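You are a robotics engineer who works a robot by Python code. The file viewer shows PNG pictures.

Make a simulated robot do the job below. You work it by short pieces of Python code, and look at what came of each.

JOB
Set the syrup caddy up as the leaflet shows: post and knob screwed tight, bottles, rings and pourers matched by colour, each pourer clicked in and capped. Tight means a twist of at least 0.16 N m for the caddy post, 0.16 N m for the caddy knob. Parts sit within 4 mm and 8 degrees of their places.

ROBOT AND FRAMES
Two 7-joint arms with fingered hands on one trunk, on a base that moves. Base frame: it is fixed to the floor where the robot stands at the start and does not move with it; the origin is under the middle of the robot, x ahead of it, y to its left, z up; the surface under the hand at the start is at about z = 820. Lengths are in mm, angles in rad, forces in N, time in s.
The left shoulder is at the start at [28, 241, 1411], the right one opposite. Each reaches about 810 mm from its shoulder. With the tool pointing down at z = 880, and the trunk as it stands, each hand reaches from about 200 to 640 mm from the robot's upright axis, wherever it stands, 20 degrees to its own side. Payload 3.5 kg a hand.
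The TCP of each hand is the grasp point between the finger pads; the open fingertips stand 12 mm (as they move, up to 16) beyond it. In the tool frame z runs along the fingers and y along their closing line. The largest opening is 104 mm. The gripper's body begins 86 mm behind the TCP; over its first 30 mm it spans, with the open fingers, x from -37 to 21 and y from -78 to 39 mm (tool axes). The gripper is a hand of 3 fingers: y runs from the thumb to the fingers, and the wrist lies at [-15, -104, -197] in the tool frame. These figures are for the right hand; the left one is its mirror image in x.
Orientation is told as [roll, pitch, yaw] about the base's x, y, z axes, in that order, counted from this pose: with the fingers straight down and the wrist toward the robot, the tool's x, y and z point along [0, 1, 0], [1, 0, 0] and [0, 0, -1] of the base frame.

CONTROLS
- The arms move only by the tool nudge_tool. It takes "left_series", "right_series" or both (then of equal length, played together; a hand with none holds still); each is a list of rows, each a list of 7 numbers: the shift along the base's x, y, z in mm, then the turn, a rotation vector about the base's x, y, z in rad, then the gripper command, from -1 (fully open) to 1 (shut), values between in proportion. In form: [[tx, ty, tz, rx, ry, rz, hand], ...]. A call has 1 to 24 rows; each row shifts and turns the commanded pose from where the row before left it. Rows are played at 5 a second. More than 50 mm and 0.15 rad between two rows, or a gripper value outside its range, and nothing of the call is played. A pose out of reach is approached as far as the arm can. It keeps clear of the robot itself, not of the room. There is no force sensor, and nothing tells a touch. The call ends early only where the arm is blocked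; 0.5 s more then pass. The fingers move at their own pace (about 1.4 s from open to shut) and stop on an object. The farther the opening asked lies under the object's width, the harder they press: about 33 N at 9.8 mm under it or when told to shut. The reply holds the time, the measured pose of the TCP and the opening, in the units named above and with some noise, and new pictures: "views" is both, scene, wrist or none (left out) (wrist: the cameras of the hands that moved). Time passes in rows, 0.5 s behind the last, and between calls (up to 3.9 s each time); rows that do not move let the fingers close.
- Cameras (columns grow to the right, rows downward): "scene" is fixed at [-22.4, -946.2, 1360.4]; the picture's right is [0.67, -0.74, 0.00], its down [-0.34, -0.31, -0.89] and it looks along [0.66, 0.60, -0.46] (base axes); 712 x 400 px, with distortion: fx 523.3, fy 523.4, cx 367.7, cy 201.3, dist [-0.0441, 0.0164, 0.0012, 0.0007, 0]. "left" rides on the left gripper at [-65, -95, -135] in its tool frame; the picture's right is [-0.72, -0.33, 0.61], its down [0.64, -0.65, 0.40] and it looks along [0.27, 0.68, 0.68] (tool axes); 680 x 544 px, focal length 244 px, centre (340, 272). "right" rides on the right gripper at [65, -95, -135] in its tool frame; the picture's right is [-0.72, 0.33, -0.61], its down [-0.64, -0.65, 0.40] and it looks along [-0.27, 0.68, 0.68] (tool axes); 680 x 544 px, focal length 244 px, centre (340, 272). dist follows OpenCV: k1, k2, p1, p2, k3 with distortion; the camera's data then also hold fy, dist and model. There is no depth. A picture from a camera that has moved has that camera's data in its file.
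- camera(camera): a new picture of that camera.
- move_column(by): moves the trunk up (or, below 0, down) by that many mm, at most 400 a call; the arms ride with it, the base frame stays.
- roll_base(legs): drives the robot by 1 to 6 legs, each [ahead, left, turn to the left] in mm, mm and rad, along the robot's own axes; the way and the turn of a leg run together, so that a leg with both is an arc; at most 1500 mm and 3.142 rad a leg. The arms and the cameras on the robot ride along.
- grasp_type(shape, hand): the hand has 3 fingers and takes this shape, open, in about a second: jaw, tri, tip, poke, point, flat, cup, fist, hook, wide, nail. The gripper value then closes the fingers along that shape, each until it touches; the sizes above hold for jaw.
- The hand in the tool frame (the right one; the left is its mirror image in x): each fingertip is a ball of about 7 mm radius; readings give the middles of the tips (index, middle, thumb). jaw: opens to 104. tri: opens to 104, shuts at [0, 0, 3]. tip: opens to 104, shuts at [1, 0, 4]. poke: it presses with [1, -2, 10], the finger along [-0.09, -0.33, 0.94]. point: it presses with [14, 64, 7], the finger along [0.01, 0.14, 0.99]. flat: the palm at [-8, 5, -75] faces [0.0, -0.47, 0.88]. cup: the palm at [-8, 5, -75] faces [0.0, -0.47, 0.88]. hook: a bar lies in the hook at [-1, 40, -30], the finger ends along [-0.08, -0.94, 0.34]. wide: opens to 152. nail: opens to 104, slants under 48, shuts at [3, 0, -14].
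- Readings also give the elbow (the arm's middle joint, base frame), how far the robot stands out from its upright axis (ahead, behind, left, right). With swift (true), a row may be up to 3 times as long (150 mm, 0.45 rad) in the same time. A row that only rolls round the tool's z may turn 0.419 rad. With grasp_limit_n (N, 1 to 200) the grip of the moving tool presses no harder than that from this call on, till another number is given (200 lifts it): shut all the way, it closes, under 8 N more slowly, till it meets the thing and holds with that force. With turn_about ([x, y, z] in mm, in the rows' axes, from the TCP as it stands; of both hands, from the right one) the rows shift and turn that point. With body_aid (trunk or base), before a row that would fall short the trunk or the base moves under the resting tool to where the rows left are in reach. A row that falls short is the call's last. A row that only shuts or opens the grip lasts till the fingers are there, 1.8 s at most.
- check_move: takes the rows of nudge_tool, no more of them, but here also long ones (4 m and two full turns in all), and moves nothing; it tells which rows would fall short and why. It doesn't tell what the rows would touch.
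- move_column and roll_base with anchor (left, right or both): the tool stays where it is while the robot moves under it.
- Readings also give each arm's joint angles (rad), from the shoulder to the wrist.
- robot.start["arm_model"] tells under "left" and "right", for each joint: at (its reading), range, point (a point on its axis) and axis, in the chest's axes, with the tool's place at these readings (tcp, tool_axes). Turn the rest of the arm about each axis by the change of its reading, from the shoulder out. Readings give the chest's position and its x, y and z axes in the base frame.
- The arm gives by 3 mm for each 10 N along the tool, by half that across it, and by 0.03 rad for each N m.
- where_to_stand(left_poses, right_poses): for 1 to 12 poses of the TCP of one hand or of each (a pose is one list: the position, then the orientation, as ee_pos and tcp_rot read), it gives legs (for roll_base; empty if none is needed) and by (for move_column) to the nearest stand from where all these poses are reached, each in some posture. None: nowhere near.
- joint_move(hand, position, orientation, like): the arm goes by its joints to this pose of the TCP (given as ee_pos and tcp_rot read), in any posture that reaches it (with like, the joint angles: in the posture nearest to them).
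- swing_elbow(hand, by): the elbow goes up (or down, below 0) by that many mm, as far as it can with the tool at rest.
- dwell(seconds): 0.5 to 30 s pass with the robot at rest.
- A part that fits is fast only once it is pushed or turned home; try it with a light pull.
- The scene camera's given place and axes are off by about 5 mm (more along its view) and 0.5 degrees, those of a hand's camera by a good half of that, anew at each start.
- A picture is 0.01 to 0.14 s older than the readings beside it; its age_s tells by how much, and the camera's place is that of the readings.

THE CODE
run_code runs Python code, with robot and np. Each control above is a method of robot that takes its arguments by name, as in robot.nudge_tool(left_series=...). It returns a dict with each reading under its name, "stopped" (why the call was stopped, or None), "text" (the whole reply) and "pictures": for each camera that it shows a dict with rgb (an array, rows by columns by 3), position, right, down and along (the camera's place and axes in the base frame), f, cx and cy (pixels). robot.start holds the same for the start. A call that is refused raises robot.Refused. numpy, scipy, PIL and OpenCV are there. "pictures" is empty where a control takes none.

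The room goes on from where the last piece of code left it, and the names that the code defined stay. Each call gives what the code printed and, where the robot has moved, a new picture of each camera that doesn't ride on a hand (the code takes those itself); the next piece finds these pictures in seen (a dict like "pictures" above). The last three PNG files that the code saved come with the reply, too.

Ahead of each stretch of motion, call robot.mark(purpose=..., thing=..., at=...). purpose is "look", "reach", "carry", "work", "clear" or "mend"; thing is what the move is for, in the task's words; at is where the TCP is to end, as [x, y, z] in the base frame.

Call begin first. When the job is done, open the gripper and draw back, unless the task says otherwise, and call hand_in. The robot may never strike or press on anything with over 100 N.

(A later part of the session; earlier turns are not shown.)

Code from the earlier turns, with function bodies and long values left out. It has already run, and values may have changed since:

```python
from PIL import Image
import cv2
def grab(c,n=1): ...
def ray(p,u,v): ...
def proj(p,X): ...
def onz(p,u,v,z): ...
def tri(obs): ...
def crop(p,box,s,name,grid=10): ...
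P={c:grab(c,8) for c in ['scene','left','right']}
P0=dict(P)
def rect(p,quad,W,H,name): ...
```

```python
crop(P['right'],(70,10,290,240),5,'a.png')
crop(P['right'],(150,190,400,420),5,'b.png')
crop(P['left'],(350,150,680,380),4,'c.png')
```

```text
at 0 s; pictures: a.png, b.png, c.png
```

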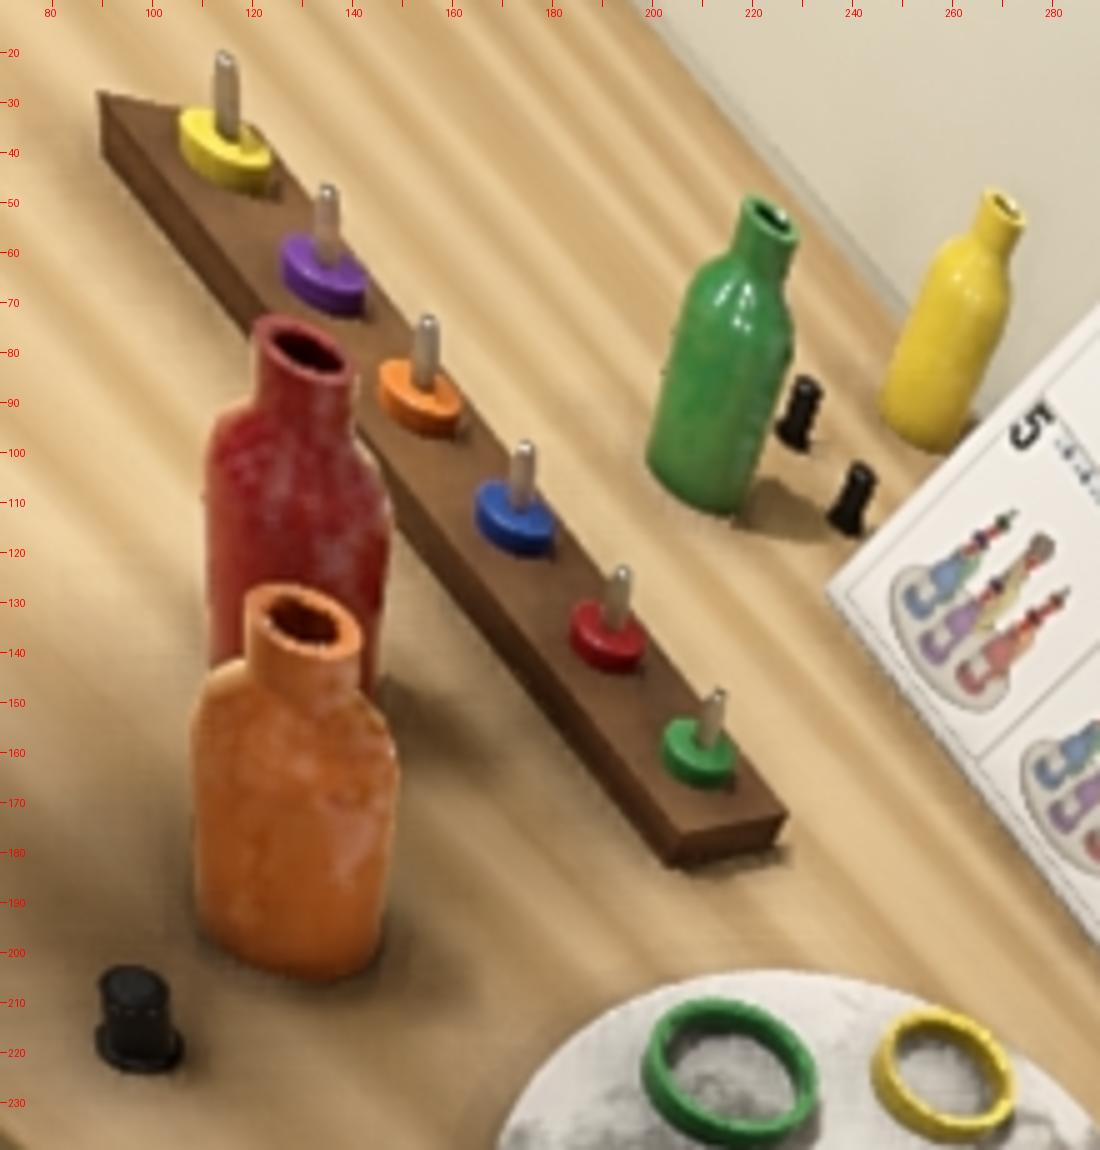

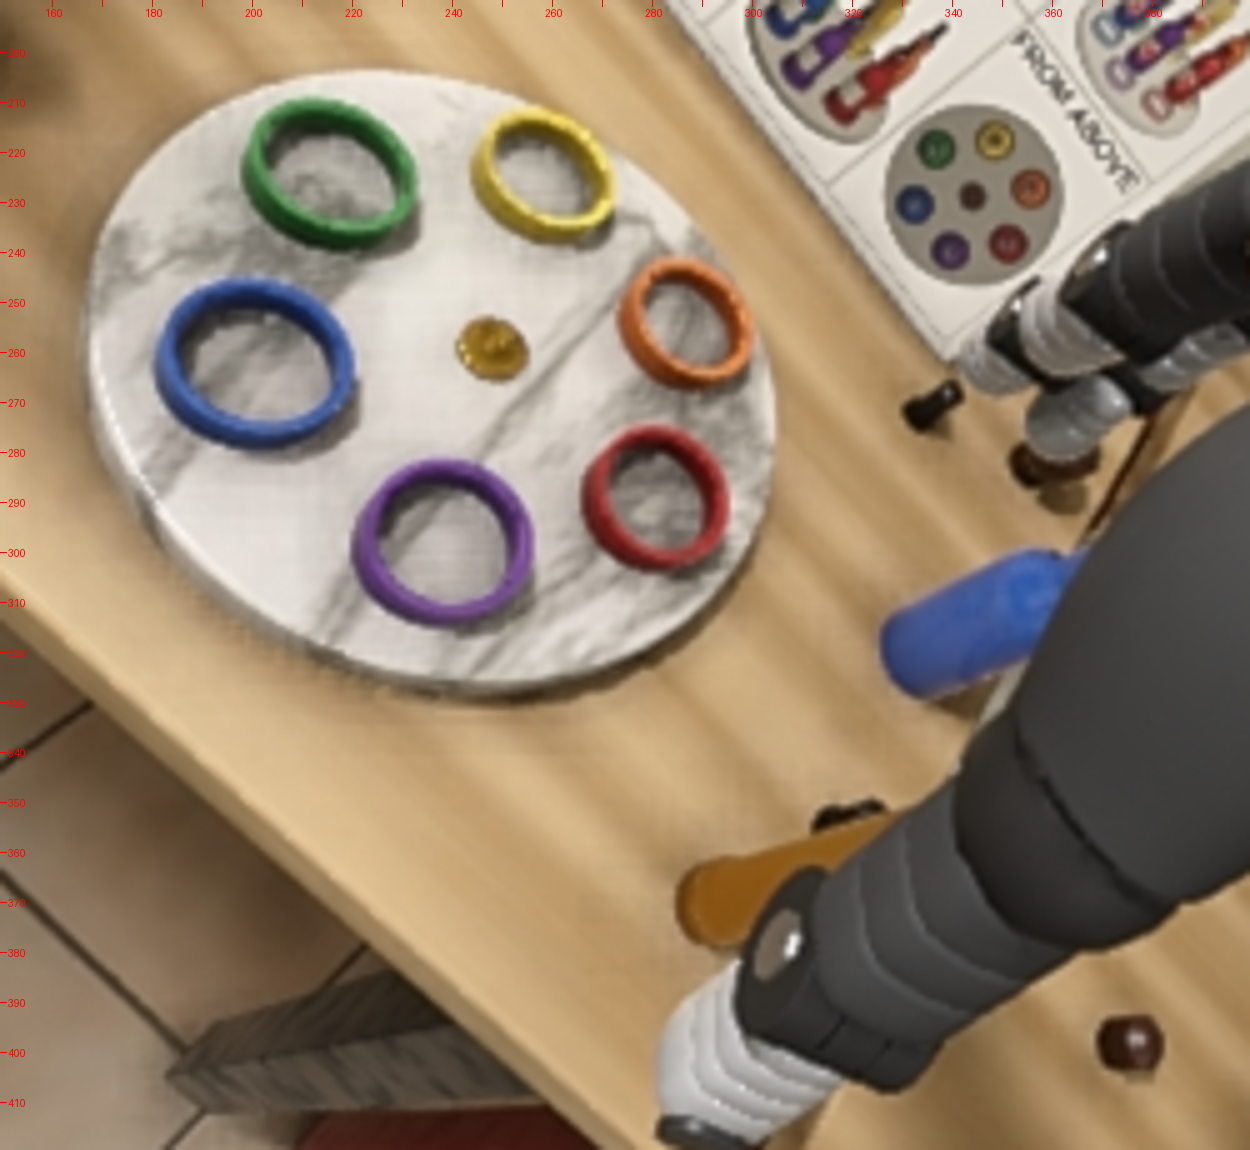

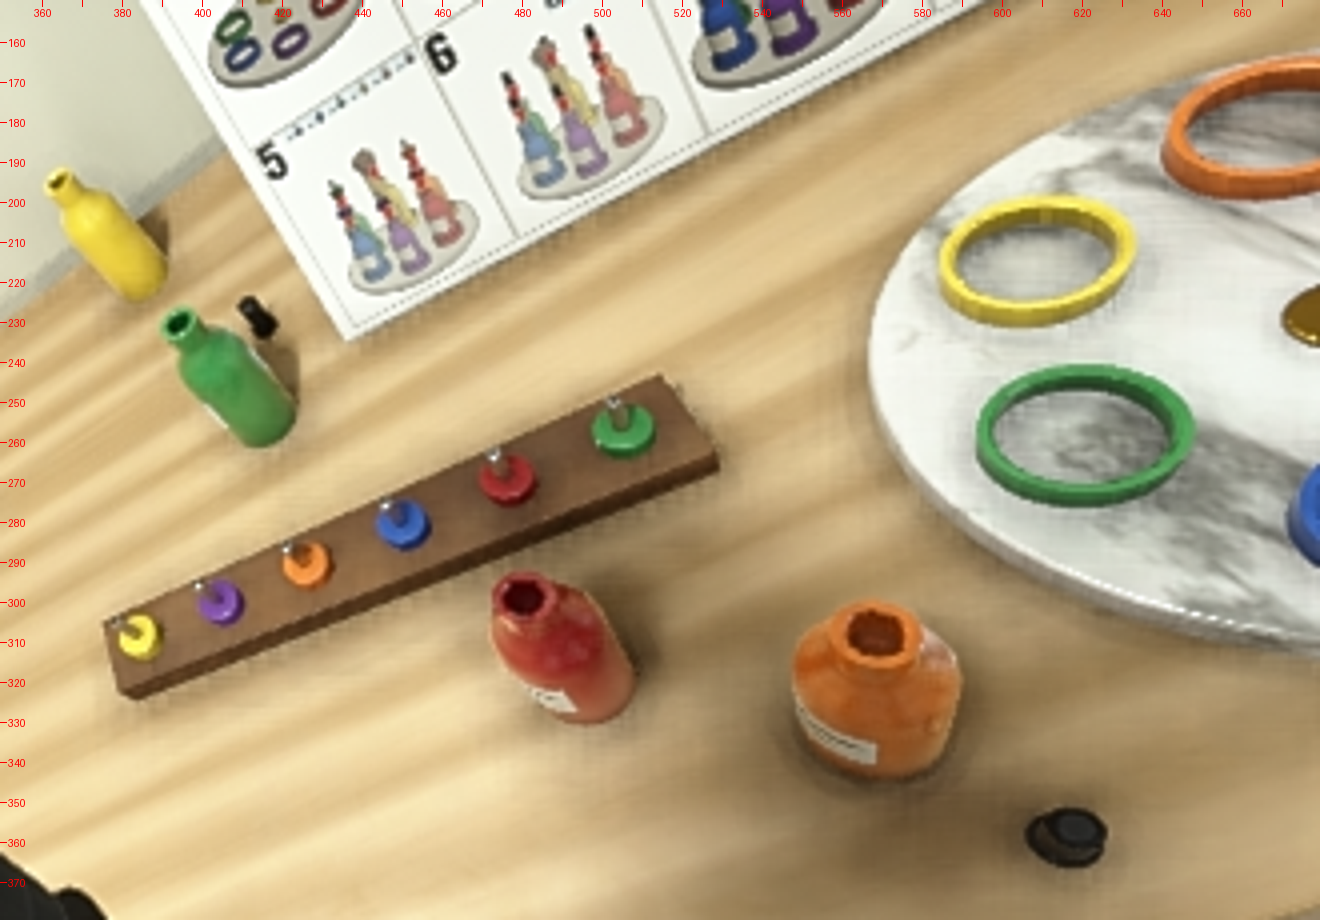

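```python
def cv(box,s): return lambda X,Y:(box[0]+X/s-0.5,box[1]+Y/s-0.5)
Sa=cv((240,210),6);Sb=cv((200,100),7);Sc=cv((420,170),7)
Ra=cv((70,10),5);Rb=cv((150,190),5);Lc=cv((350,150),4)
S,L,R=P0['scene'],P0['left'],P0['right']
O={
'b_red':{'S':Sb(365,422),'R':Ra(305,350),'L':Lc(523,597)},
'b_orange':{'S':Sb(295,571),'R':Ra(303,622),'L':Lc(875,634)},
'b_green':{'S':Sb(886,196),'R':Ra(770,218),'L':Lc(180,323)},
'b_yellow':{'S':Sb(1240,77),'R':Ra(1004,207),'L':Lc(58,182)},
'p_yellow':{'S':Sb(436,334),'R':Ra(225,56),'L':Lc(116,622)},
'p_purple':{'S':Sb(496,385),'R':Ra(327,189),'L':Lc(200,585)},
'p_orange':{'S':Sb(560,437),'R':Ra(429,319),'L':Lc(290,548)},
'p_blue':{'S':Sb(628,493),'R':Ra(526,445),'L':Lc(387,505)},
'p_red':{'S':Sb(702,555),'R':Ra(623,570),'L':Lc(493,456)},
'p_green':{'S':Sb(781,623),'R':Ra(719,693),'L':Lc(613,402)},
'cap1':{'S':Sb(175,972),'R':Ra(133,986),'L':Lc(1081,828)},
'r_green':{'S':Sa(393,162),'R':Rb(331,168),'L':Lc(1085,428)},
'r_yellow':{'S':Sa(653,135),'R':Rb(546,170),'L':Lc(1036,252)},
'r_blue':{'S':Sa(269,299),'R':Rb(256,359)},
'r_purple':{'S':Sa(430,429),'R':Rb(448,539)},
'r_red':{'S':Sa(727,399),'R':Rb(660,495)},
'r_orange':{'S':Sa(826,247),'R':Rb(690,319)},
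'stud':{'S':Sa(549,271),'R':Rb(499,343)},
'boardc1':{'S':Sb(757,795),'R':Ra(680,832),'L':Lc(716,452)},
'boardc2':{'S':Sb(899,756),'R':Ra(787,815),'L':Lc(660,376)},
'boardc3':{'R':Ra(99,93),'L':Lc(121,686)},
'leaf_bl':{'S':Sb(1046,567),'R':Ra(826,590),'L':Lc(347,339)},
'leaf_tl':{'S':(402.5,65.5),'R':(329,29.5),'L':(371,127)},
'leaf_tr':{'S':(544.5,112),'R':(438.5,186)},
'leaf_br':{'S':Sc(332,660),'L':(658,117)},
'cap2':{'S':Sb(1043,376),'R':Ra(806,383)},
'cap3':{'R':Ra(861,470),'L':Lc(249,304)},
'cap4':{'S':Sa(996,737),'R':Rb(877,808)},
}
C={'S':S,'L':L,'R':R}
np.set_printoptions(precision=1,suppress=True,linewidth=160)
for k,o in O.items():
    X,e=tri([(C[c],*uv) for c,uv in o.items()])
    print(k,X,np.array(e))
```

```text
b_red [ 542.9 -111.   947.6] [2.6 2.9 0.8]
b_orange [ 468.1 -181.4  948. ] [2.5 2.1 1.1]
b_green [780.7 -81.7 948.3] [2.3 4.2 2.3]
b_yellow [960.2 -83.2 948.5] [2.3 4.6 3.4]
p_yellow [691.4  58.6 886.8] [3.  4.  1.3]
p_purple [675.7   4.9 887.2] [3.  4.2 1.4]
p_orange [660.5 -47.5 887.3] [3.2 3.3 1.3]
p_blue [645.9 -99.4 887.2] [3.1 3.2 1.3]
p_red [ 632.  -151.6  886.7] [2.7 3.1 1.2]
p_green [ 617.1 -204.5  886.6] [2.3 2.9 1.3]
cap1 [ 406.7 -194.8  856.8] [3.5 2.2 2. ]
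r_green [ 507.9 -305.   860.4] [3.  3.4 1.5]
r_yellow [ 571.9 -354.4  861.4] [2.7 3.8 1.9]
r_blue [ 436.5 -333.1  856.5] [2.3 2.3]
r_purple [ 425.4 -414.3  856.9] [1.9 1.9]
r_red [ 490.5 -463.4  855.9] [1.7 1.7]
r_orange [ 567.7 -431.6  854.4] [1.7 1.7]
stud [ 499.  -383.6  857.3] [3. 3.]
boardc1 [ 586.3 -224.   848.1] [3.  3.5 1.5]
boardc2 [ 632.4 -237.1  847.5] [2.  3.  1.3]
boardc3 [670.9  86.1 854.1] [3.9 3.9]
leaf_bl [ 784.2 -151.5  830.8] [1.8 4.3 3.1]
leaf_tl [ 928.5 -189.8 1087.5] [3.  3.8 3.6]
leaf_tr [ 826.  -588.4 1084.1] [0.3 0.3]
leaf_br [ 672.  -554.8  831.3] [0.4 0.4]
cap2 [882.1 -56.8 843.2] [1. 1.]
cap3 [ 830.4 -122.9  864.8] [3.1 3.1]
cap4 [ 440.1 -600.   852.6] [1. 1.]
at 0 s; pictures: none, as the robot has not moved
```

```python
zt=826
for k,uv,z in [('post_bot',Sa(757,878),zt),('blue_top',Sc(207,581),947),('blue_bot',Sc(170,1050),zt),('purple_top',Sc(1007,168),947),('purple_bot',Sc(932,572),zt),('knob_bot',Sc(541,808),zt),('cap6',Sc(1073,490),zt),('cap4',Sa(993,836),zt),('cap1',Sb(187,1068),zt),('cap2',Sb(1044,452),zt),
  ('tab_fl',(101,147),zt),('tab_br',Sc(1292,515),zt),('tab_fr',(364,399),zt),('tab_bl',(272,110),zt),('stand',Sc(830,462),zt),('green_bot',Sb(896,520),zt),('orange_bot',Sb(340,965),zt)]:
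    print(k,onz(S,*uv,z))
print('cap5',onz(R,*Rb(922,417),zt),'knob',onz(R,*Rb(1043,466),zt), 'post',onz(R,*Rb(718,903),zt))
print('tab fl L',onz(L,281,492,zt),onz(L,679,378,zt),'R',onz(R,0,172,zt),onz(R,294,430,zt))
def topview(p,z,x0=250,x1=1150,y0=-800,y1=500,s=1.0):
    xs=np.arange(x1,x0,-1/s);ys=np.arange(y1,y0,-1/s)
    X,Y=np.meshgrid(xs,ys,indexing='ij')
    pts=np.stack([X.ravel(),Y.ravel(),np.full(X.size,z)],1)
    uv=proj(p,pts).reshape(X.shape+(2,)).astype(np.float32)
    im=cv2.remap(p['rgb'],uv[...,0],uv[...,1],cv2.INTER_LINEAR)
    for x in range(int(np.ceil(x0/100))*100,x1,100):
        cv2.line(im,(0,int((x1-x)*s)),(im.shape[1],int((x1-x)*s)),(255,0,0),1);cv2.putText(im,str(x),(2,int((x1-x)*s)-2),0,0.5,(255,0,0))
    for y in range(int(np.ceil(y0/100))*100,y1,100):
        cv2.line(im,(int((y1-y)*s),0),(int((y1-y)*s),im.shape[0]),(255,0,0),1);cv2.putText(im,str(y),(int((y1-y)*s)+2,14),0,0.5,(255,0,0))
    return im
Image.fromarray(topview(S,zt,x0=150,x1=1250,y1=700)).save('a.png')
Image.fromarray(topview(L,zt,x0=-100,x1=1250,y1=700)).save('b.png')
Image.fromarray(topview(R,zt,x0=150,x1=1250,y1=500,y0=-1000)).save('c.png')
```

```text
post_bot [ 386.8 -570.8  826. ]
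blue_top [ 527.9 -605.4  947. ]
blue_bot [ 525.6 -607.7  826. ]
purple_top [ 824.  -647.3  947. ]
purple_bot [ 823.6 -648.1  826. ]
knob_bot [ 659.6 -623.4  826. ]
cap6 [ 890.2 -659.1  826. ]
cap4 [ 435.2 -603.3  826. ]
cap1 [ 409.3 -195.9  826. ]
cap2 [861.6 -77.5 826. ]
tab_fl [482.2 526.9 826. ]
tab_br [ 918.4 -710.   826. ]
tab_fr [ 328.2 -621.4  826. ]
tab_bl [1017.9  432.6  826. ]
stand [ 858.4 -601.5  826. ]
green_bot [783.1 -80.9 826. ]
orange_bot [ 469.  -182.9  826. ]
cap5 [ 639.1 -552.2  826. ] knob [ 671.2 -625.9  826. ] post [ 388.  -569.7  826. ]
tab fl L [481.9 536.2 826. ] [ 359.7 -226.   826. ] R [383.3 -90.5 826. ] [ 309.8 -618.1  826. ]
at 0 s; pictures: a.png, b.png, c.png
```

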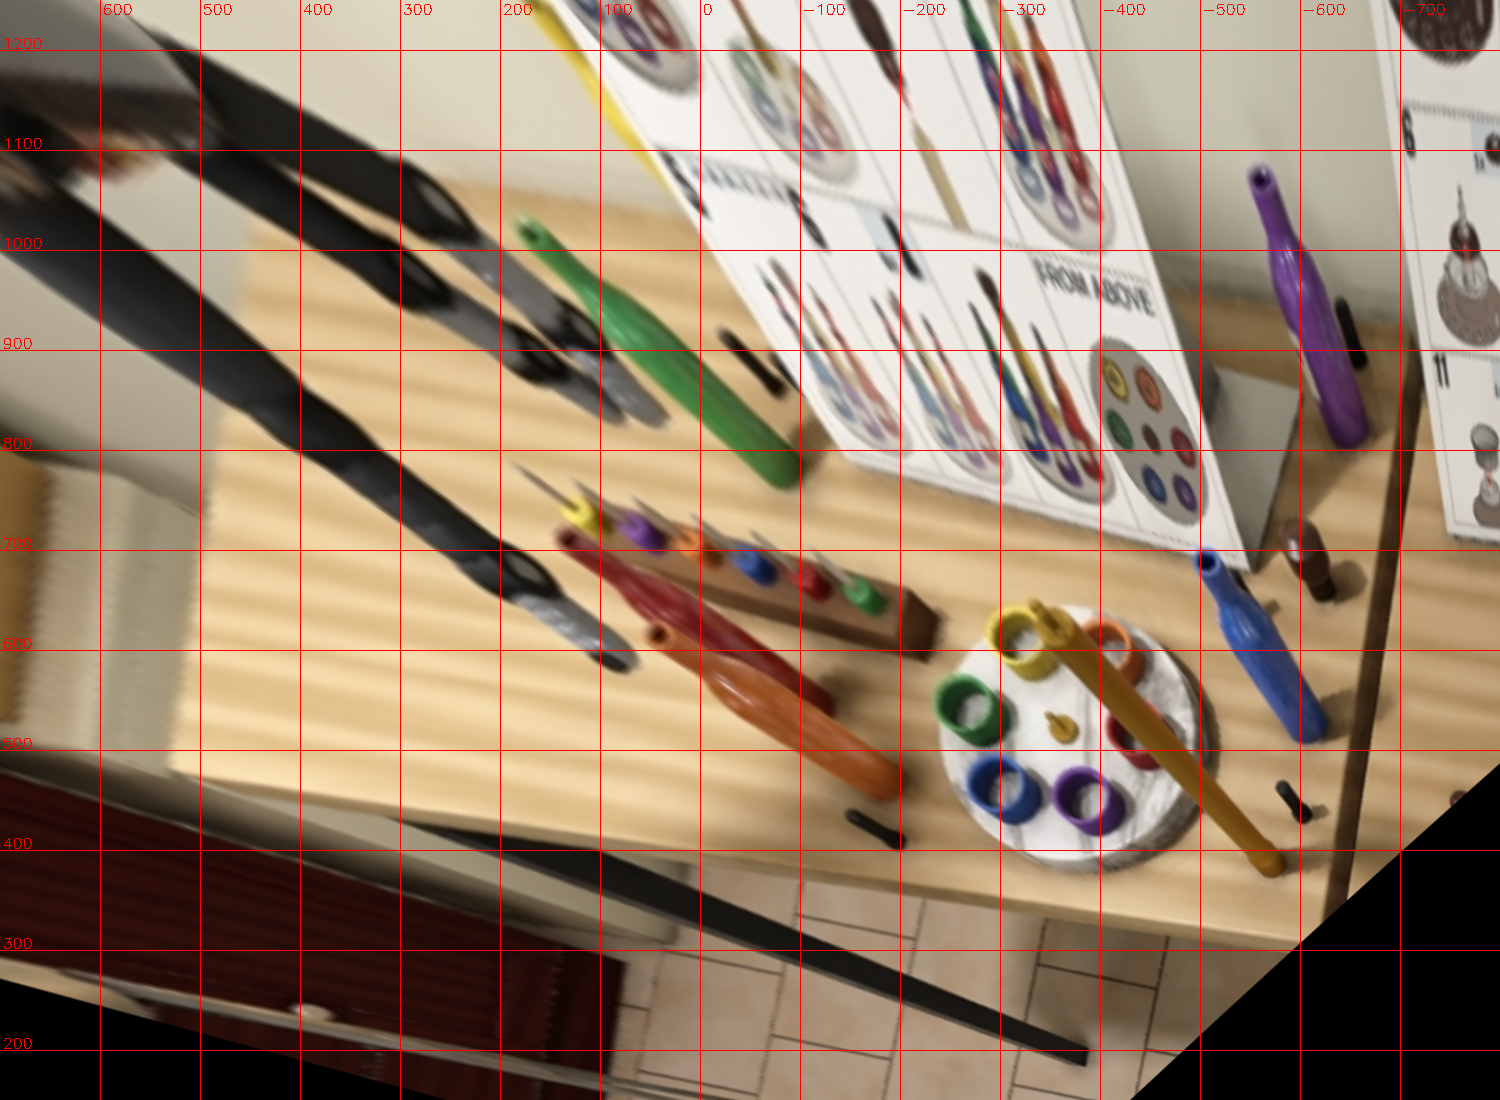

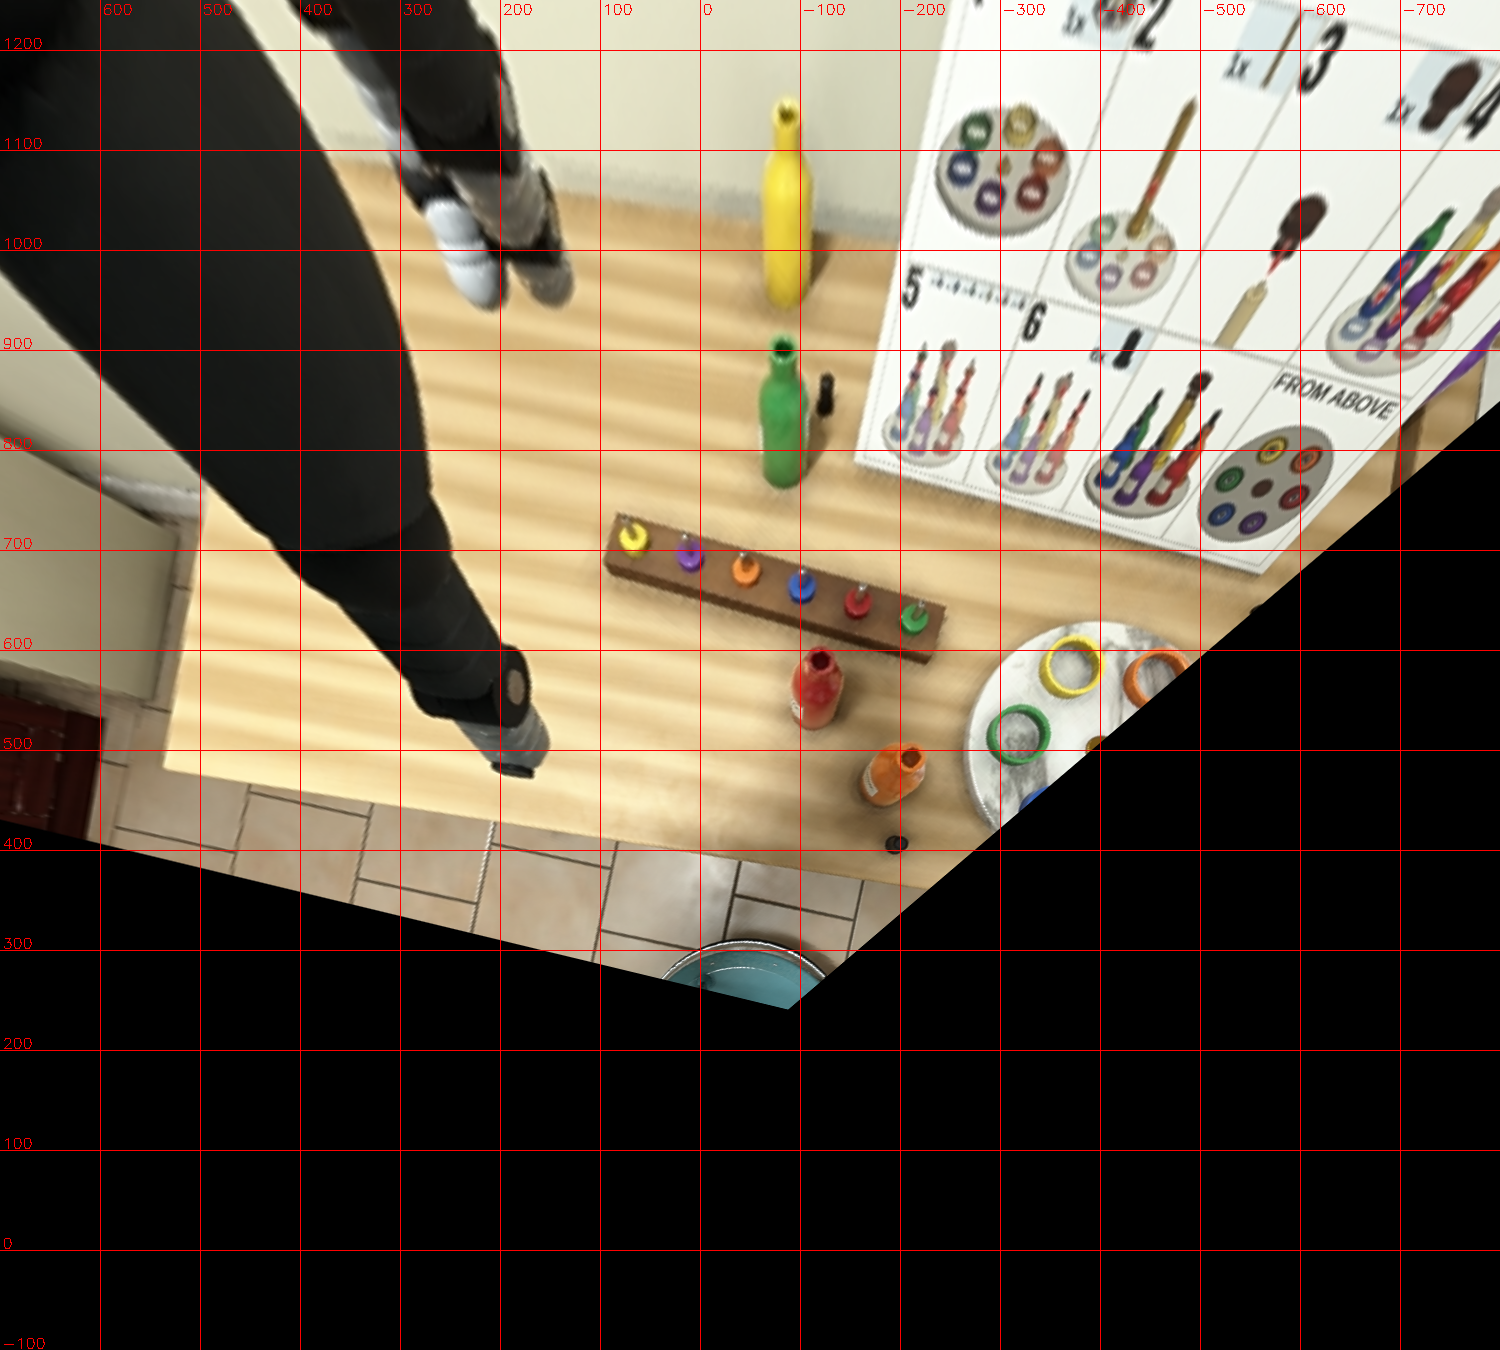

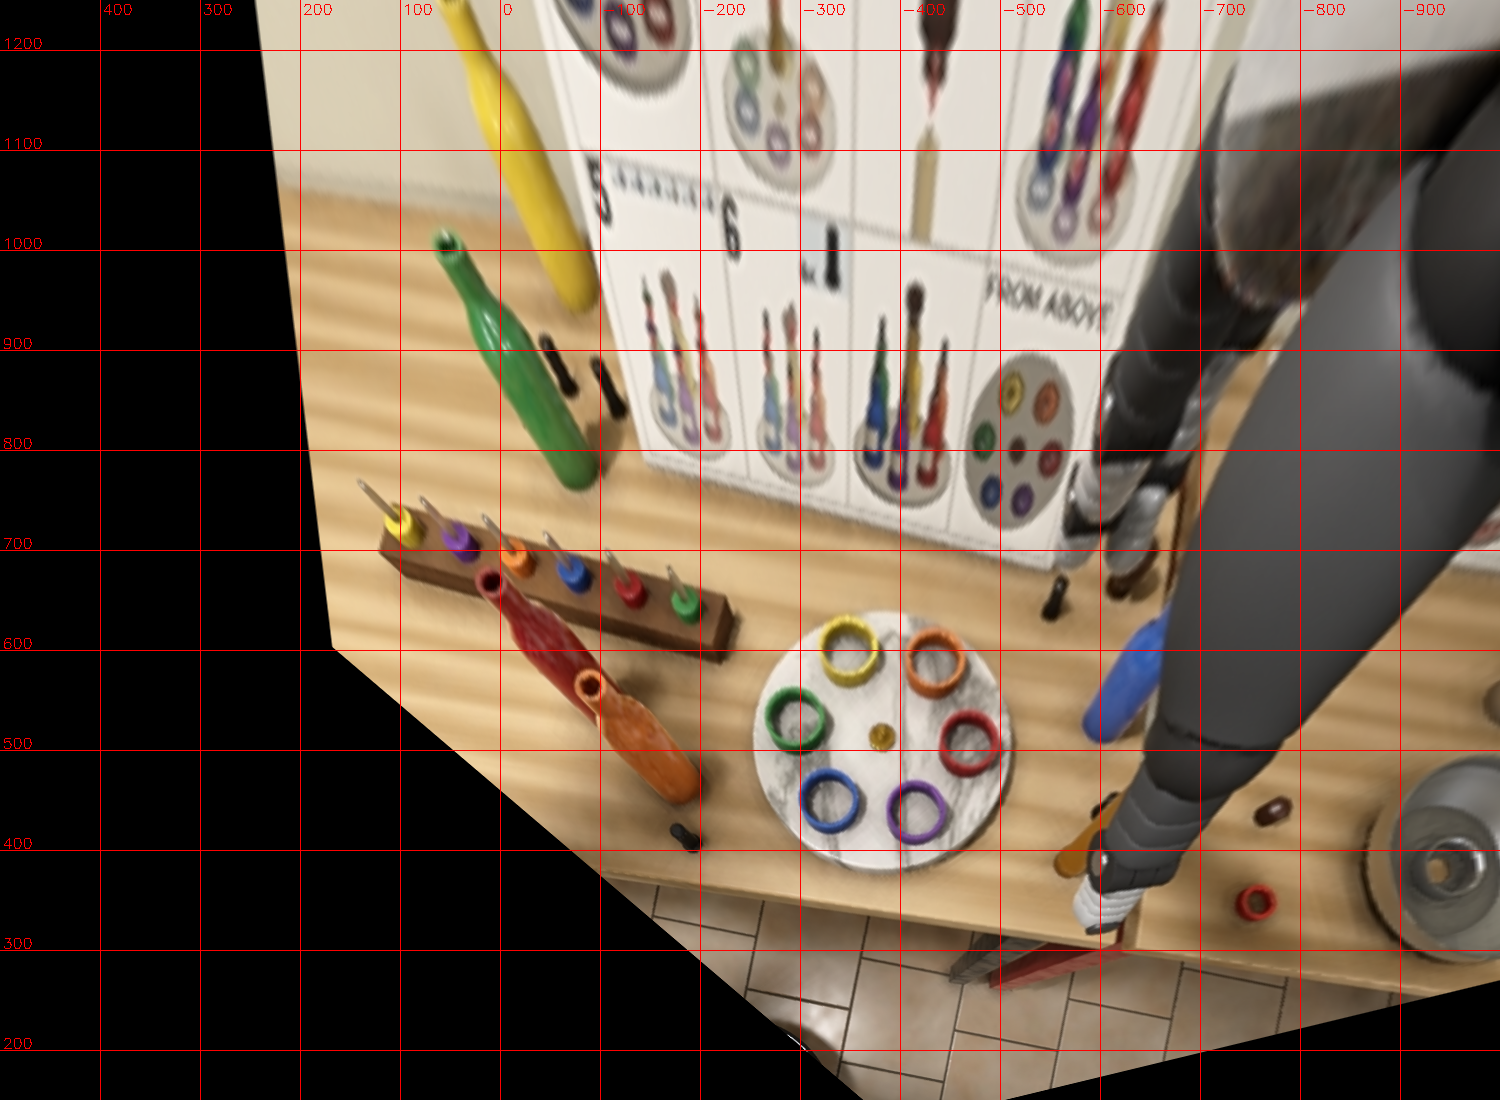

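```python
from scipy.spatial.transform import Rotation as Rot
from scipy.optimize import least_squares
AM=robot.start['arm_model']
R0=np.array([[0,1,0],[1,0,0],[0,0,-1.]]).T
def Rtool(rpy): return Rot.from_euler('xyz',rpy).as_matrix()@R0
def rpy_of(Rm): return Rot.from_matrix(Rm@R0.T).as_euler('xyz')
def rod(a,t):
    K=np.array([[0,-a[2],a[1]],[a[2],0,-a[0]],[-a[1],a[0],0]]);return np.eye(3)+np.sin(t)*K+(1-np.cos(t))*K@K
for h in AM:
    m=AM[h]; m['ax']=[np.array(a)/np.linalg.norm(a) for a in m['axis']]; m['pt']=[np.array(a) for a in m['point']]
def fk(h,q,full=False):
    m=AM[h];Rm=np.eye(3);t=np.zeros(3);pts=[];axs=[]
    for i in range(7):
        a=m['ax'][i];p=m['pt'][i]
        pts.append(Rm@p+t);axs.append(Rm@a)
        Ri=rod(a,q[i]-m['at'][i])
        t=t+Rm@(p-Ri@p);Rm=Rm@Ri
    x=Rm@np.array(m['tcp'])+t;Rt=Rm@np.array(m['tool_axes']).T
    return (x,Rt,pts,axs) if full else (x,Rt)
def ik(h,x,Rt,q0,it=60,margin=0.03):
    m=AM[h];lo=np.array(m['range'])[:,0]+margin;hi=np.array(m['range'])[:,1]-margin
    q=np.clip(np.array(q0,float),lo,hi)
    for k in range(it):
        p,Rm,pts,axs=fk(h,q,True)
        e=np.r_[(x-p)/300,Rot.from_matrix(Rt@Rm.T).as_rotvec()]
        if np.linalg.norm(e)<1e-3: return q,True
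        J=np.array([np.r_[np.cross(a,p-o)/300,a] for a,o in zip(axs,pts)]).T
        w=np.ones(7)
        for _ in range(3):
            Jw=J*w
            dq=w*(Jw.T@np.linalg.solve(Jw@Jw.T+0.002*np.eye(6),e))
            bad=((q<=lo+1e-6)&(dq<0))|((q>=hi-1e-6)&(dq>0))
            if not bad.any():break
            w[bad]=0
        n=np.abs(dq).max()
        if n>0.4:dq*=0.4/n
        q=np.clip(q+dq,lo,hi)
    return q,False
st=robot.start
for h in ['left','right']:
    x,Rt=fk(h,st[h+'_joint angles']);Cm=np.array(st['chest axes']).T
    print(Cm@x+st['chest position'],st[h+'_ee_pos'],rpy_of(Cm@Rt))
d=np.deg2rad
print(robot.where_to_stand(right_poses=[[387,-571,1010,0,0,0],[499,-384,1030,0,0,d(90)],[499,-384,1030,0,0,d(-45)],[665,-625,855,0,0,0]])['text'])
print(robot.where_to_stand(right_poses=[[890,-659,850,0,d(-20),0]])['text'])
print(robot.where_to_stand(left_poses=[[960,-83,935,0,0,d(-30)]])['text'])
print(robot.where_to_stand(left_poses=[[960,-83,935,0,0,d(-30)],[572,-354,950,0,0,d(-65)]],right_poses=[[824,-647,935,0,0,0],[425,-414,950,0,0,d(-10)]])['text'])
```

```text
[ 472.1  -18.1 1231. ] [471.9, -19.3, 1230.9] [0. 0. 0.]
[ 325.8 -464.8 1114. ] [326.1, -464.5, 1115.1] [-0.  0. -0.]
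legs: [[75.0, -150.0, 0.0]]
by: -300.0
legs: [[225.0, -300.0, 0.0], [0.0, 0.0, 0.262]]
by: -200.0
legs: [[225.0, -75.0, 0.0], [0.0, 0.0, -0.524]]
by: -300.0
legs: None
by: None
at 0 s; pictures: scene
```

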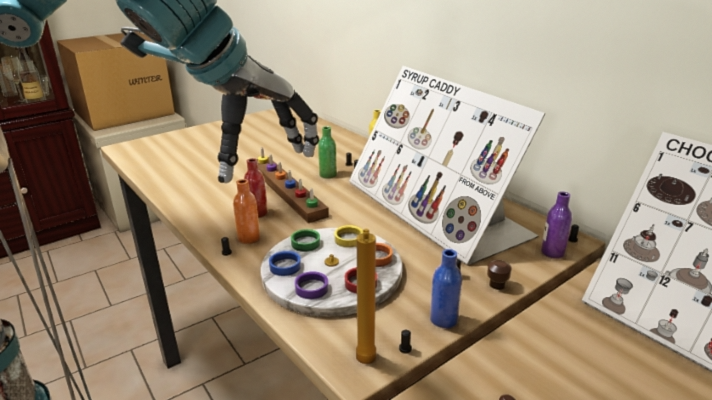

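```python
for x in [800,850,900,950,1000,1050,1100,1200]:
    r=robot.where_to_stand(left_poses=[[x,-83,935,0,0,0]]); print(x,r['legs'],r['by'])
for x in [700,750,800,850,900,950,1000,1100]:
    r=robot.where_to_stand(right_poses=[[x,-400,935,0,0,0]]); print(x,r['legs'],r['by'])
rng=np.random.default_rng(0)
def chest(bx,by,hd,dz,bow=0.0,dx=0):
    Cm=Rot.from_euler('zy'.upper(),[hd,0.0212+bow]).as_matrix()
    return np.array([bx,by,1411.3+dz])+Rot.from_euler('z',hd).apply([7.3+dx,0,0]),Cm
def reach(h,ch,x,rpy,q0=None,tries=6):
    c,Cm=ch;xx=Cm.T@(np.array(x)-c);Rt=Cm.T@Rtool(rpy)
    rg=np.array(AM[h]['range'])
    for k in range(tries):
        qq=q0 if (k==0 and q0 is not None) else (np.array([0.5,1.0,-0.7,1.5,0,-0.5,0.8]) if k<=1 else rng.uniform(rg[:,0],rg[:,1]))
        q,ok=ik(h,xx,Rt,qq)
        if ok:return q
    return None
np.set_printoptions(precision=2,suppress=True,linewidth=160)
for dz in [0,-100,-200]:
  for bx,by in [(100,-250),(150,-300),(100,-150)]:
    ch=chest(bx,by,d(-8.5),dz)
    s=''.join('#' if reach('right',ch,[499,-384,1030],[0,0,d(a)],tries=4) is not None else '.' for a in range(-150,181,15))
    print(dz,bx,by,s)
```

```text
800 [[225.0, -150.0, 0.0]] -200.0
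850 [[300.0, -75.0, 0.0]] -200.0
900 [[225.0, -75.0, 0.0], [0.0, 0.0, -0.262]] -300.0
950 [[225.0, -150.0, 0.0], [0.0, 0.0, -0.524]] -200.0
1000 [[300.0, -75.0, 0.0], [0.0, 0.0, -0.524]] -200.0
1050 [[225.0, -75.0, 0.0], [0.0, 0.0, -1.047]] -300.0
1100 [[300.0, 0.0, 0.0], [0.0, 0.0, -1.047]] -200.0
1200 None None
700 [[150.0, -75.0, 0.0]] -100.0
750 [[150.0, -75.0, 0.0]] -200.0
800 [[150.0, -75.0, 0.0]] -300.0
850 [[225.0, -150.0, 0.0]] -200.0
900 [[300.0, -75.0, 0.0]] -200.0
950 [[300.0, -75.0, 0.0], [0.0, 0.0, 0.262]] -200.0
1000 [[300.0, -75.0, 0.0], [0.0, 0.0, 0.262]] -200.0
1100 [[225.0, -300.0, 0.0], [0.0, 0.0, 1.047]] -200.0
0 100 -250 #..###################.
0 150 -300 ....#.#################
0 100 -150 ..#.###################
-100 100 -250 .....##################
-100 150 -300 ..#.#.################.
-100 100 -150 .....#################.
-200 100 -250 ..#.#..###############.
-200 150 -300 ###..#.################
-200 100 -150 ...#.#################.
at 0 s; pictures: scene
```

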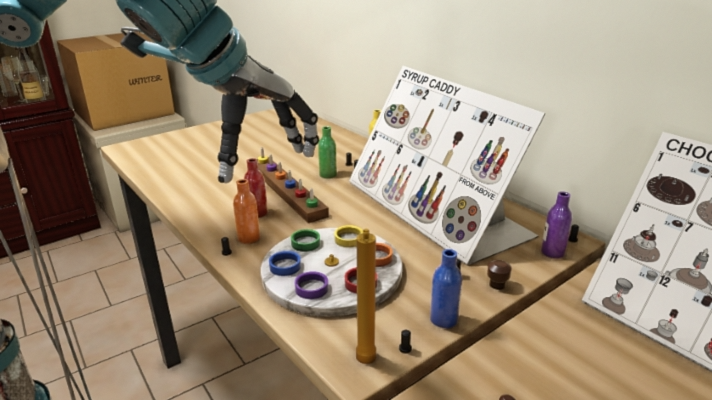

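```python
src=r'''
import numpy as np, cv2
from scipy.spatial.transform import Rotation as Rot
from scipy.optimize import least_squares
from scipy.ndimage import map_coordinates
from PIL import Image, ImageDraw
# ---- shapes: closed profile polygons (r,z,edgeflag) from bottom centre outward, up, and in
def prof(kind,V):
    g=lambda n:V[kind+'.'+n]
    if kind=='bottle':
        R,H,rn,ri,h1,h2,h3,rm=[g(n) for n in ['R','H','rn','ri','h1','h2','h3','rm']]
        return [(0,0,0),(R-1.5,0,0),(R,2,1),(R,h1,0),(rm,h2,0),(rn,h3,0),(rn,H,1),(ri,H,1),(ri,H-20,0),(0,H-20,0)]
    if kind=='ring':
        return [(g('ri'),0,0),(g('R'),0,1),(g('R'),g('H'),1),(g('ri'),g('H'),1),(g('ri'),0,1)]
    if kind=='plate':
        return [(0,0,0),(g('R'),0,0),(g('R'),g('H'),1),(0,g('H'),0)]
    if kind=='stud':
        return [(0,0,0),(g('R'),0,1),(g('R'),g('h'),1),(g('r'),g('h'),0),(g('r'),g('H'),1),(0,g('H'),0)]
    if kind=='post':
        return [(0,0,0),(g('Rb'),0,1),(g('Rb'),g('hb'),0),(g('R'),g('hb')+3,0),(g('R'),g('H'),1),(g('r'),g('H'),0),(g('r'),g('H')+g('hs'),1),(0,g('H')+g('hs'),0)]
    if kind=='knob':
        return [(0,0,0),(g('r0'),0,1),(g('r0'),g('h0'),0),(g('r1'),g('h1'),1),(g('R'),g('h2'),1),(g('r3'),g('H'),1),(0,g('H'),0)]
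    if kind=='pourer':   # z=0 : underside of the collar
        return [(0,-g('hp'),0),(g('rp'),-g('hp'),1),(g('rp'),0,0),(g('R'),0,1),(g('R'),g('h'),1),(g('r'),g('h'),0),(g('r'),g('H')-2,0),(g('r')-1.2,g('H'),1),(0,g('H'),0)]
    if kind=='cap':
        return [(0,0,0),(g('R'),0,1),(g('R'),g('h'),1),(g('r'),g('h')+2,0),(g('r'),g('H')-1.5,1),(g('r')-1.5,g('H'),0),(0,g('H'),0)]
def camf(p,V):
    c=p['cam']; q=dict(p)
    A=np.stack([p['right'],p['down'],p['along']],1)
    U,_,Vt=np.linalg.svd(A);A=U@Vt
    dt=np.array([V.get(c+'.t%d'%i,0) for i in range(3)]);dr=np.array([V.get(c+'.r%d'%i,0) for i in range(3)])*1e-3
    i=p.get('id')
    if i is not None:
        dt=dt+np.array([V.get(i+'.t%d'%k,0) for k in range(3)]);dr=dr+np.array([V.get(i+'.r%d'%k,0) for k in range(3)])*1e-3
    q['position']=np.array(p['position'])+A@dt
    B=A@Rot.from_rotvec(dr).as_matrix()
    q['right'],q['down'],q['along']=B.T
    return q
def proj(p,X):
    X=np.atleast_2d(np.array(X,float))-np.array(p['position'])
    x=(X@p['right']);y=(X@p['down']);z=X@p['along'];z=np.maximum(z,1e-3);x=x/z;y=y/z
    if 'dist' in p:
        k1,k2,p1,p2,k3=p['dist'];r2=x*x+y*y
        f=1+k1*r2+k2*r2**2+k3*r2**3
        x,y=x*f+2*p1*x*y+p2*(r2+2*x*x),y*f+p1*(r2+2*y*y)+2*p2*x*y
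        return np.stack([x*p['f']+p['cx'],y*p['fy']+p['cy']],1)+p.get('off',0)
    return np.stack([x*p['f']+p['cx'],y*p['f']+p['cy']],1)+p.get('off',0)
class Obj:
    # pose(V,p)->(origin, 3x3)
    def __init__(s,name,kind,pose,noplug=False): s.name,s.kind,s.pose,s.noplug=name,kind,pose,noplug
    def prof(s,V):
        P=np.array(prof(s.kind,V),float)
        if s.noplug and s.kind=='pourer': P[0,1]=P[1,1]=-0.01;P[1,2]=0
        return P
def inside(P,r,z):
    res=np.zeros(r.shape,bool);n=len(P)
    for i in range(n):
        r0,z0=P[i,:2];r1,z1=P[(i+1)%n,:2]
        if z0==z1: continue
        res^=((z0>z)!=(z1>z))&(r<(r1-r0)*(z-z0)/(z1-z0)+r0)
    return res
def contour(o,V,p,q,step=2.0):
    O,A=o.pose(V,p);P=o.prof(V);c=A.T@(q['position']-O);D=np.hypot(c[0],c[1]);ph0=np.arctan2(c[1],c[0])
    pxmm=q['f']/max(np.linalg.norm(c-[0,0,P[:,1].mean()]),50)
    out=[]
    for i,(r,z,e) in enumerate(P):
        if e and r>0:
            n=int(np.clip(2*np.pi*r*pxmm/step,10,120))
            for ph in ph0+(np.arange(n)+0.5)*2*np.pi/n: out.append((i,0.,ph,0))
    for i in range(len(P)-1):
        (r0,z0,_),(r1,z1,_)=P[i],P[i+1]
        if z1-z0<1.0 or min(r0,r1)<=0: continue
        nr,nz=z1-z0,-(r1-r0);cs=(r0-nz*(c[2]-z0)/nr)/max(D,1e-6)
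        if abs(cs)>=1: continue
        n=int(np.clip(np.hypot(nr,nz)*pxmm/step,1,60))
        for t in (np.arange(n)+0.5)/n:
            for sg in (1,-1): out.append((i,t,ph0+sg*np.arccos(cs),1))
    return np.array(out)
def cpts(o,V,p,Cn,tang=False):
    O,A=o.pose(V,p);P=o.prof(V);i=Cn[:,0].astype(int);t=Cn[:,1];ph=Cn[:,2];j=np.minimum(i+1,len(P)-1)
    r=P[i,0]*(1-t)+P[j,0]*t;z=P[i,1]*(1-t)+P[j,1]*t
    X=np.stack([r*np.cos(ph),r*np.sin(ph),z],1)@A.T+O
    if not tang: return X
    dr=P[j,0]-P[i,0];dz=P[j,1]-P[i,1]
    T=np.where(Cn[:,3:4]>0,np.stack([dr*np.cos(ph),dr*np.sin(ph),dz],1),np.stack([-np.sin(ph),np.cos(ph),0*ph],1))@A.T
    return X,T/np.linalg.norm(T,axis=1,keepdims=True)
def visible(X,objs,V,p,q):
    d=q['position']-X;L=np.linalg.norm(d,axis=1);d=d/L[:,None];vis=np.ones(len(X),bool)
    for o in objs:
        O,A=o.pose(V,p);P=o.prof(V).copy();P[:,0]=np.where(P[:,0]>0,P[:,0]-0.25,0)
        cen=O+A[:,2]*(P[:,1].max()+P[:,1].min())/2;rad=np.hypot(P[:,0].max(),np.ptp(P[:,1])/2)
        s0=((cen-X)*d).sum(1);h2=rad**2-(np.linalg.norm(cen-X,axis=1)**2-s0**2);k=np.where((h2>0)&vis)[0]
        if not len(k): continue
        h=np.sqrt(h2[k]);a=np.maximum(s0[k]-h,1.5);b=np.maximum(s0[k]+h,1.5)
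        s=a[:,None]+(b-a)[:,None]*np.linspace(0,1,int(min(rad*1.5,120)))[None]
        Y=(X[k,None]+d[k,None]*s[...,None]-O)@A
        vis[k[inside(P,np.hypot(Y[...,0],Y[...,1]),Y[...,2]).any(1)]]=False
    return vis
def measure(o,objs,V,p,rng=2.5,gmin=5):
    q=camf(p,V);Cn=contour(o,V,p,q)
    if not len(Cn): return None
    X,T=cpts(o,V,p,Cn,True);uv=proj(q,X);H,W=p['rgb'].shape[:2]
    ok=((X-q['position'])@q['along']>30)&(uv[:,0]>4)&(uv[:,0]<W-5)&(uv[:,1]>4)&(uv[:,1]<H-5)
    if p.get('mask') is not None:
        ui=np.clip(np.round(uv),0,[W-1,H-1]).astype(int);m=p['mask'][ui[:,1],ui[:,0]]
        ok&=~(m>0)
    if not ok.any(): return None
    Cn,X,T,uv=Cn[ok],X[ok],T[ok],uv[ok]
    v=visible(X,objs,V,p,q);Cn,X,T,uv=Cn[v],X[v],T[v],uv[v]
    if not len(Cn): return None
    t=proj(q,X+T*0.1)-uv;t/=np.linalg.norm(t,axis=1,keepdims=True)+1e-9;n=np.stack([-t[:,1],t[:,0]],1)
    s=np.arange(-rng-0.5,rng+0.51,0.25)
    if 'fl' not in p: p['fl']=cv2.GaussianBlur(p['rgb'].astype(np.float32),(0,0),0.5)
    I=0
    for w in (-0.7,0,0.7):
        U=uv[:,None]+n[:,None]*s[None,:,None]+w*t[:,None]
        I=I+cv2.remap(p['fl'],U[...,0].astype(np.float32),U[...,1].astype(np.float32),cv2.INTER_CUBIC)/3
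    G=np.linalg.norm(I[:,4:]-I[:,:-4],axis=2);s=s[2:-2]
    pk=(G[:,1:-1]>=G[:,:-2])&(G[:,1:-1]>G[:,2:]);sc=np.where(pk,G[:,1:-1]*np.exp(-0.5*(s[1:-1]/(0.6*rng))**2),0)
    k=sc.argmax(1)+1;ii=np.arange(len(k));g=G[ii,k];good=(sc.max(1)>0)&(g>gmin)
    a,b=G[ii,k-1],G[ii,k+1];off=s[k]+0.25*0.5*(a-b)/np.minimum(a-2*g+b,-1e-6)
    m=uv+n*off[:,None]
    return dict(o=o,p=p,Cn=Cn[good],m=m[good],n=n[good],w=np.minimum(g[good]/30,1),alluv=uv)
def fit(jobs,V,free,rngs=(3,2,1.5),prior=None,verbose=True,extra=None):
    # jobs: list of (picture, objects to fit, occluders); free: {name: sigma}
    names=list(free);x0=np.array([(prior or {}).get(n,V.get(n,0.)) for n in names]);sg=np.array([free[n] for n in names]);x=np.array([V.get(n,0.) for n in names],float)
    for rng in rngs:
        M=[m for p,os,oc in jobs for o in os for m in [measure(o,oc,V,p,rng)] if m is not None and len(m['Cn'])]
        def parts(W):
            cams={};out=[]
            for m in M:
                p=m['p']
                if id(p) not in cams: cams[id(p)]=camf(p,W)
                out.append(((proj(cams[id(p)],cpts(m['o'],W,p,m['Cn']))-m['m'])*m['n']).sum(1))
            return out
        ww=np.concatenate([m['w'] for m in M])
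        for it in range(4):
            W=dict(V);W.update(zip(names,x));r0=np.concatenate(parts(W));e0=extra(W) if extra else np.zeros(0)
            if it in (0,2):
                J=np.zeros((len(r0),len(x)));Je=np.zeros((len(e0),len(x)))
                for k,nm in enumerate(names):
                    W2=dict(W);W2[nm]+=0.01;J[:,k]=(np.concatenate(parts(W2))-r0)/0.01
                    if extra: Je[:,k]=(extra(W2)-e0)/0.01
            w=ww/(1+(r0/(0.25*rng))**2)/0.8**2
            Hs=J.T@(J*w[:,None])+np.diag(1/sg**2)+Je.T@Je
            x=x-np.linalg.solve(Hs,J.T@(w*r0)+(x-x0)/sg**2+Je.T@e0)
        V.update(zip(names,map(float,x)))
    sd=dict(zip(names,np.sqrt(np.diag(np.linalg.inv(Hs)))))
    if verbose: print('n',len(r0),'med|r|',round(float(np.median(np.abs(r0))),3))
    return sd
def overlay(p,objs,V,box,s,name=None,only=None):
    x0,y0,x1,y1=[int(b) for b in box]
    im=Image.fromarray(p['rgb']).crop((x0,y0,x1,y1)).resize(((x1-x0)*s,(y1-y0)*s),Image.BICUBIC);d=ImageDraw.Draw(im);q=camf(p,V)
    for o in (only or objs):
        Cn=contour(o,V,p,q,step=1.5)
        if not len(Cn): continue
        X=cpts(o,V,p,Cn);X=X[(X-q['position'])@q['along']>30]
        if not len(X): continue
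        X=X[visible(X,objs,V,p,q)]
        if not len(X): continue
        for u,v in proj(q,X):
            U,W=(u-x0+0.5)*s,(v-y0+0.5)*s;d.ellipse([U-1,W-1,U+1,W+1],fill=(0,255,255))
    if name: im.save(name)
    return im
'''
open('vis.py','w').write(src); exec(src)
for c in P0: P0[c]['cam']=c
V={'zt':826.,
'bottle.R':22.,'bottle.H':122.,'bottle.rn':11.5,'bottle.ri':7.5,'bottle.h1':82.,'bottle.h2':94.,'bottle.rm':18.,'bottle.h3':102.,
'ring.R':28.,'ring.ri':23.5,'ring.H':14.,'plate.R':127.,'plate.H':17.,'stud.R':13.,'stud.h':3.,'stud.r':4.,'stud.H':14.,
'post.Rb':15.,'post.hb':14.,'post.R':12.5,'post.H':195.,'post.r':4.,'post.hs':11.,
'knob.r0':14.,'knob.h0':14.,'knob.r1':19.,'knob.h1':20.,'knob.R':22.,'knob.h2':35.,'knob.r3':13.,'knob.H':44.,
'pourer.hp':16.,'pourer.rp':6.5,'pourer.R':12.5,'pourer.h':10.,'pourer.r':3.5,'pourer.H':38.,'board.H':22.,
'cap.R':10.,'cap.h':5.,'cap.r':7.5,'cap.H':30.,
'cad.x':499.,'cad.y':-383.5,'cad.a':84.,'cad.r':80.}
I3=np.eye(3)
def tiltm(a,b): return Rot.from_rotvec([a*1e-3,b*1e-3,0]).as_matrix()
def standing(name,kind,x,y,zf=lambda V:V['zt'],**k):
    V[name+'.x']=float(x);V[name+'.y']=float(y)
    return Obj(name,kind,lambda V,p:(np.array([V[name+'.x'],V[name+'.y'],zf(V)]),I3),**k)
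COL=['green','yellow','orange','red','purple','blue']
def ringxy(V,c):
    a=np.deg2rad(V['cad.a']-60*COL.index(c));return np.array([V['cad.x']+V['cad.r']*np.cos(a),V['cad.y']+V['cad.r']*np.sin(a)])
OB={}
OB['plate']=Obj('plate','plate',lambda V,p:(np.array([V['cad.x'],V['cad.y'],V['zt']]),I3))
OB['stud']=Obj('stud','stud',lambda V,p:(np.array([V['cad.x'],V['cad.y'],V['zt']+V['plate.H']]),I3))
for c in COL: OB['r_'+c]=Obj('r_'+c,'ring',lambda V,p,c=c:(np.r_[ringxy(V,c),V['zt']+V['plate.H']],I3))
for c,xy in dict(red=(543,-111),orange=(468,-181.5),green=(781,-82),yellow=(960,-83),blue=(527,-606),purple=(824,-647.5)).items(): OB['b_'+c]=standing('b_'+c,'bottle',*xy)
for c,xy in dict(yellow=(691.4,58.6),purple=(675.7,5),orange=(660.5,-47.5),blue=(646,-99.4),red=(632,-151.6),green=(617,-204.5)).items(): OB['p_'+c]=standing('p_'+c,'pourer',*xy,zf=lambda V:V['zt']+V['board.H'],noplug=True)
for i,xy in enumerate([(407,-195),(864,-74),(842,-123),(436,-603),(639,-552),(890,-659)]): OB['c%d'%(i+1)]=standing('c%d'%(i+1),'cap',*xy)
OB['post']=standing('post','post',387,-570.5);OB['knob']=standing('knob','knob',662,-624)
al=list(OB.values())
overlay(S,al,V,(200,100,620,380),3,'a.png');overlay(R,al,V,(70,10,400,400),3,'b.png');overlay(L,al,V,(350,150,680,380),4,'c.png')
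```

```text
at 0 s; pictures: a.png, b.png, c.png
```

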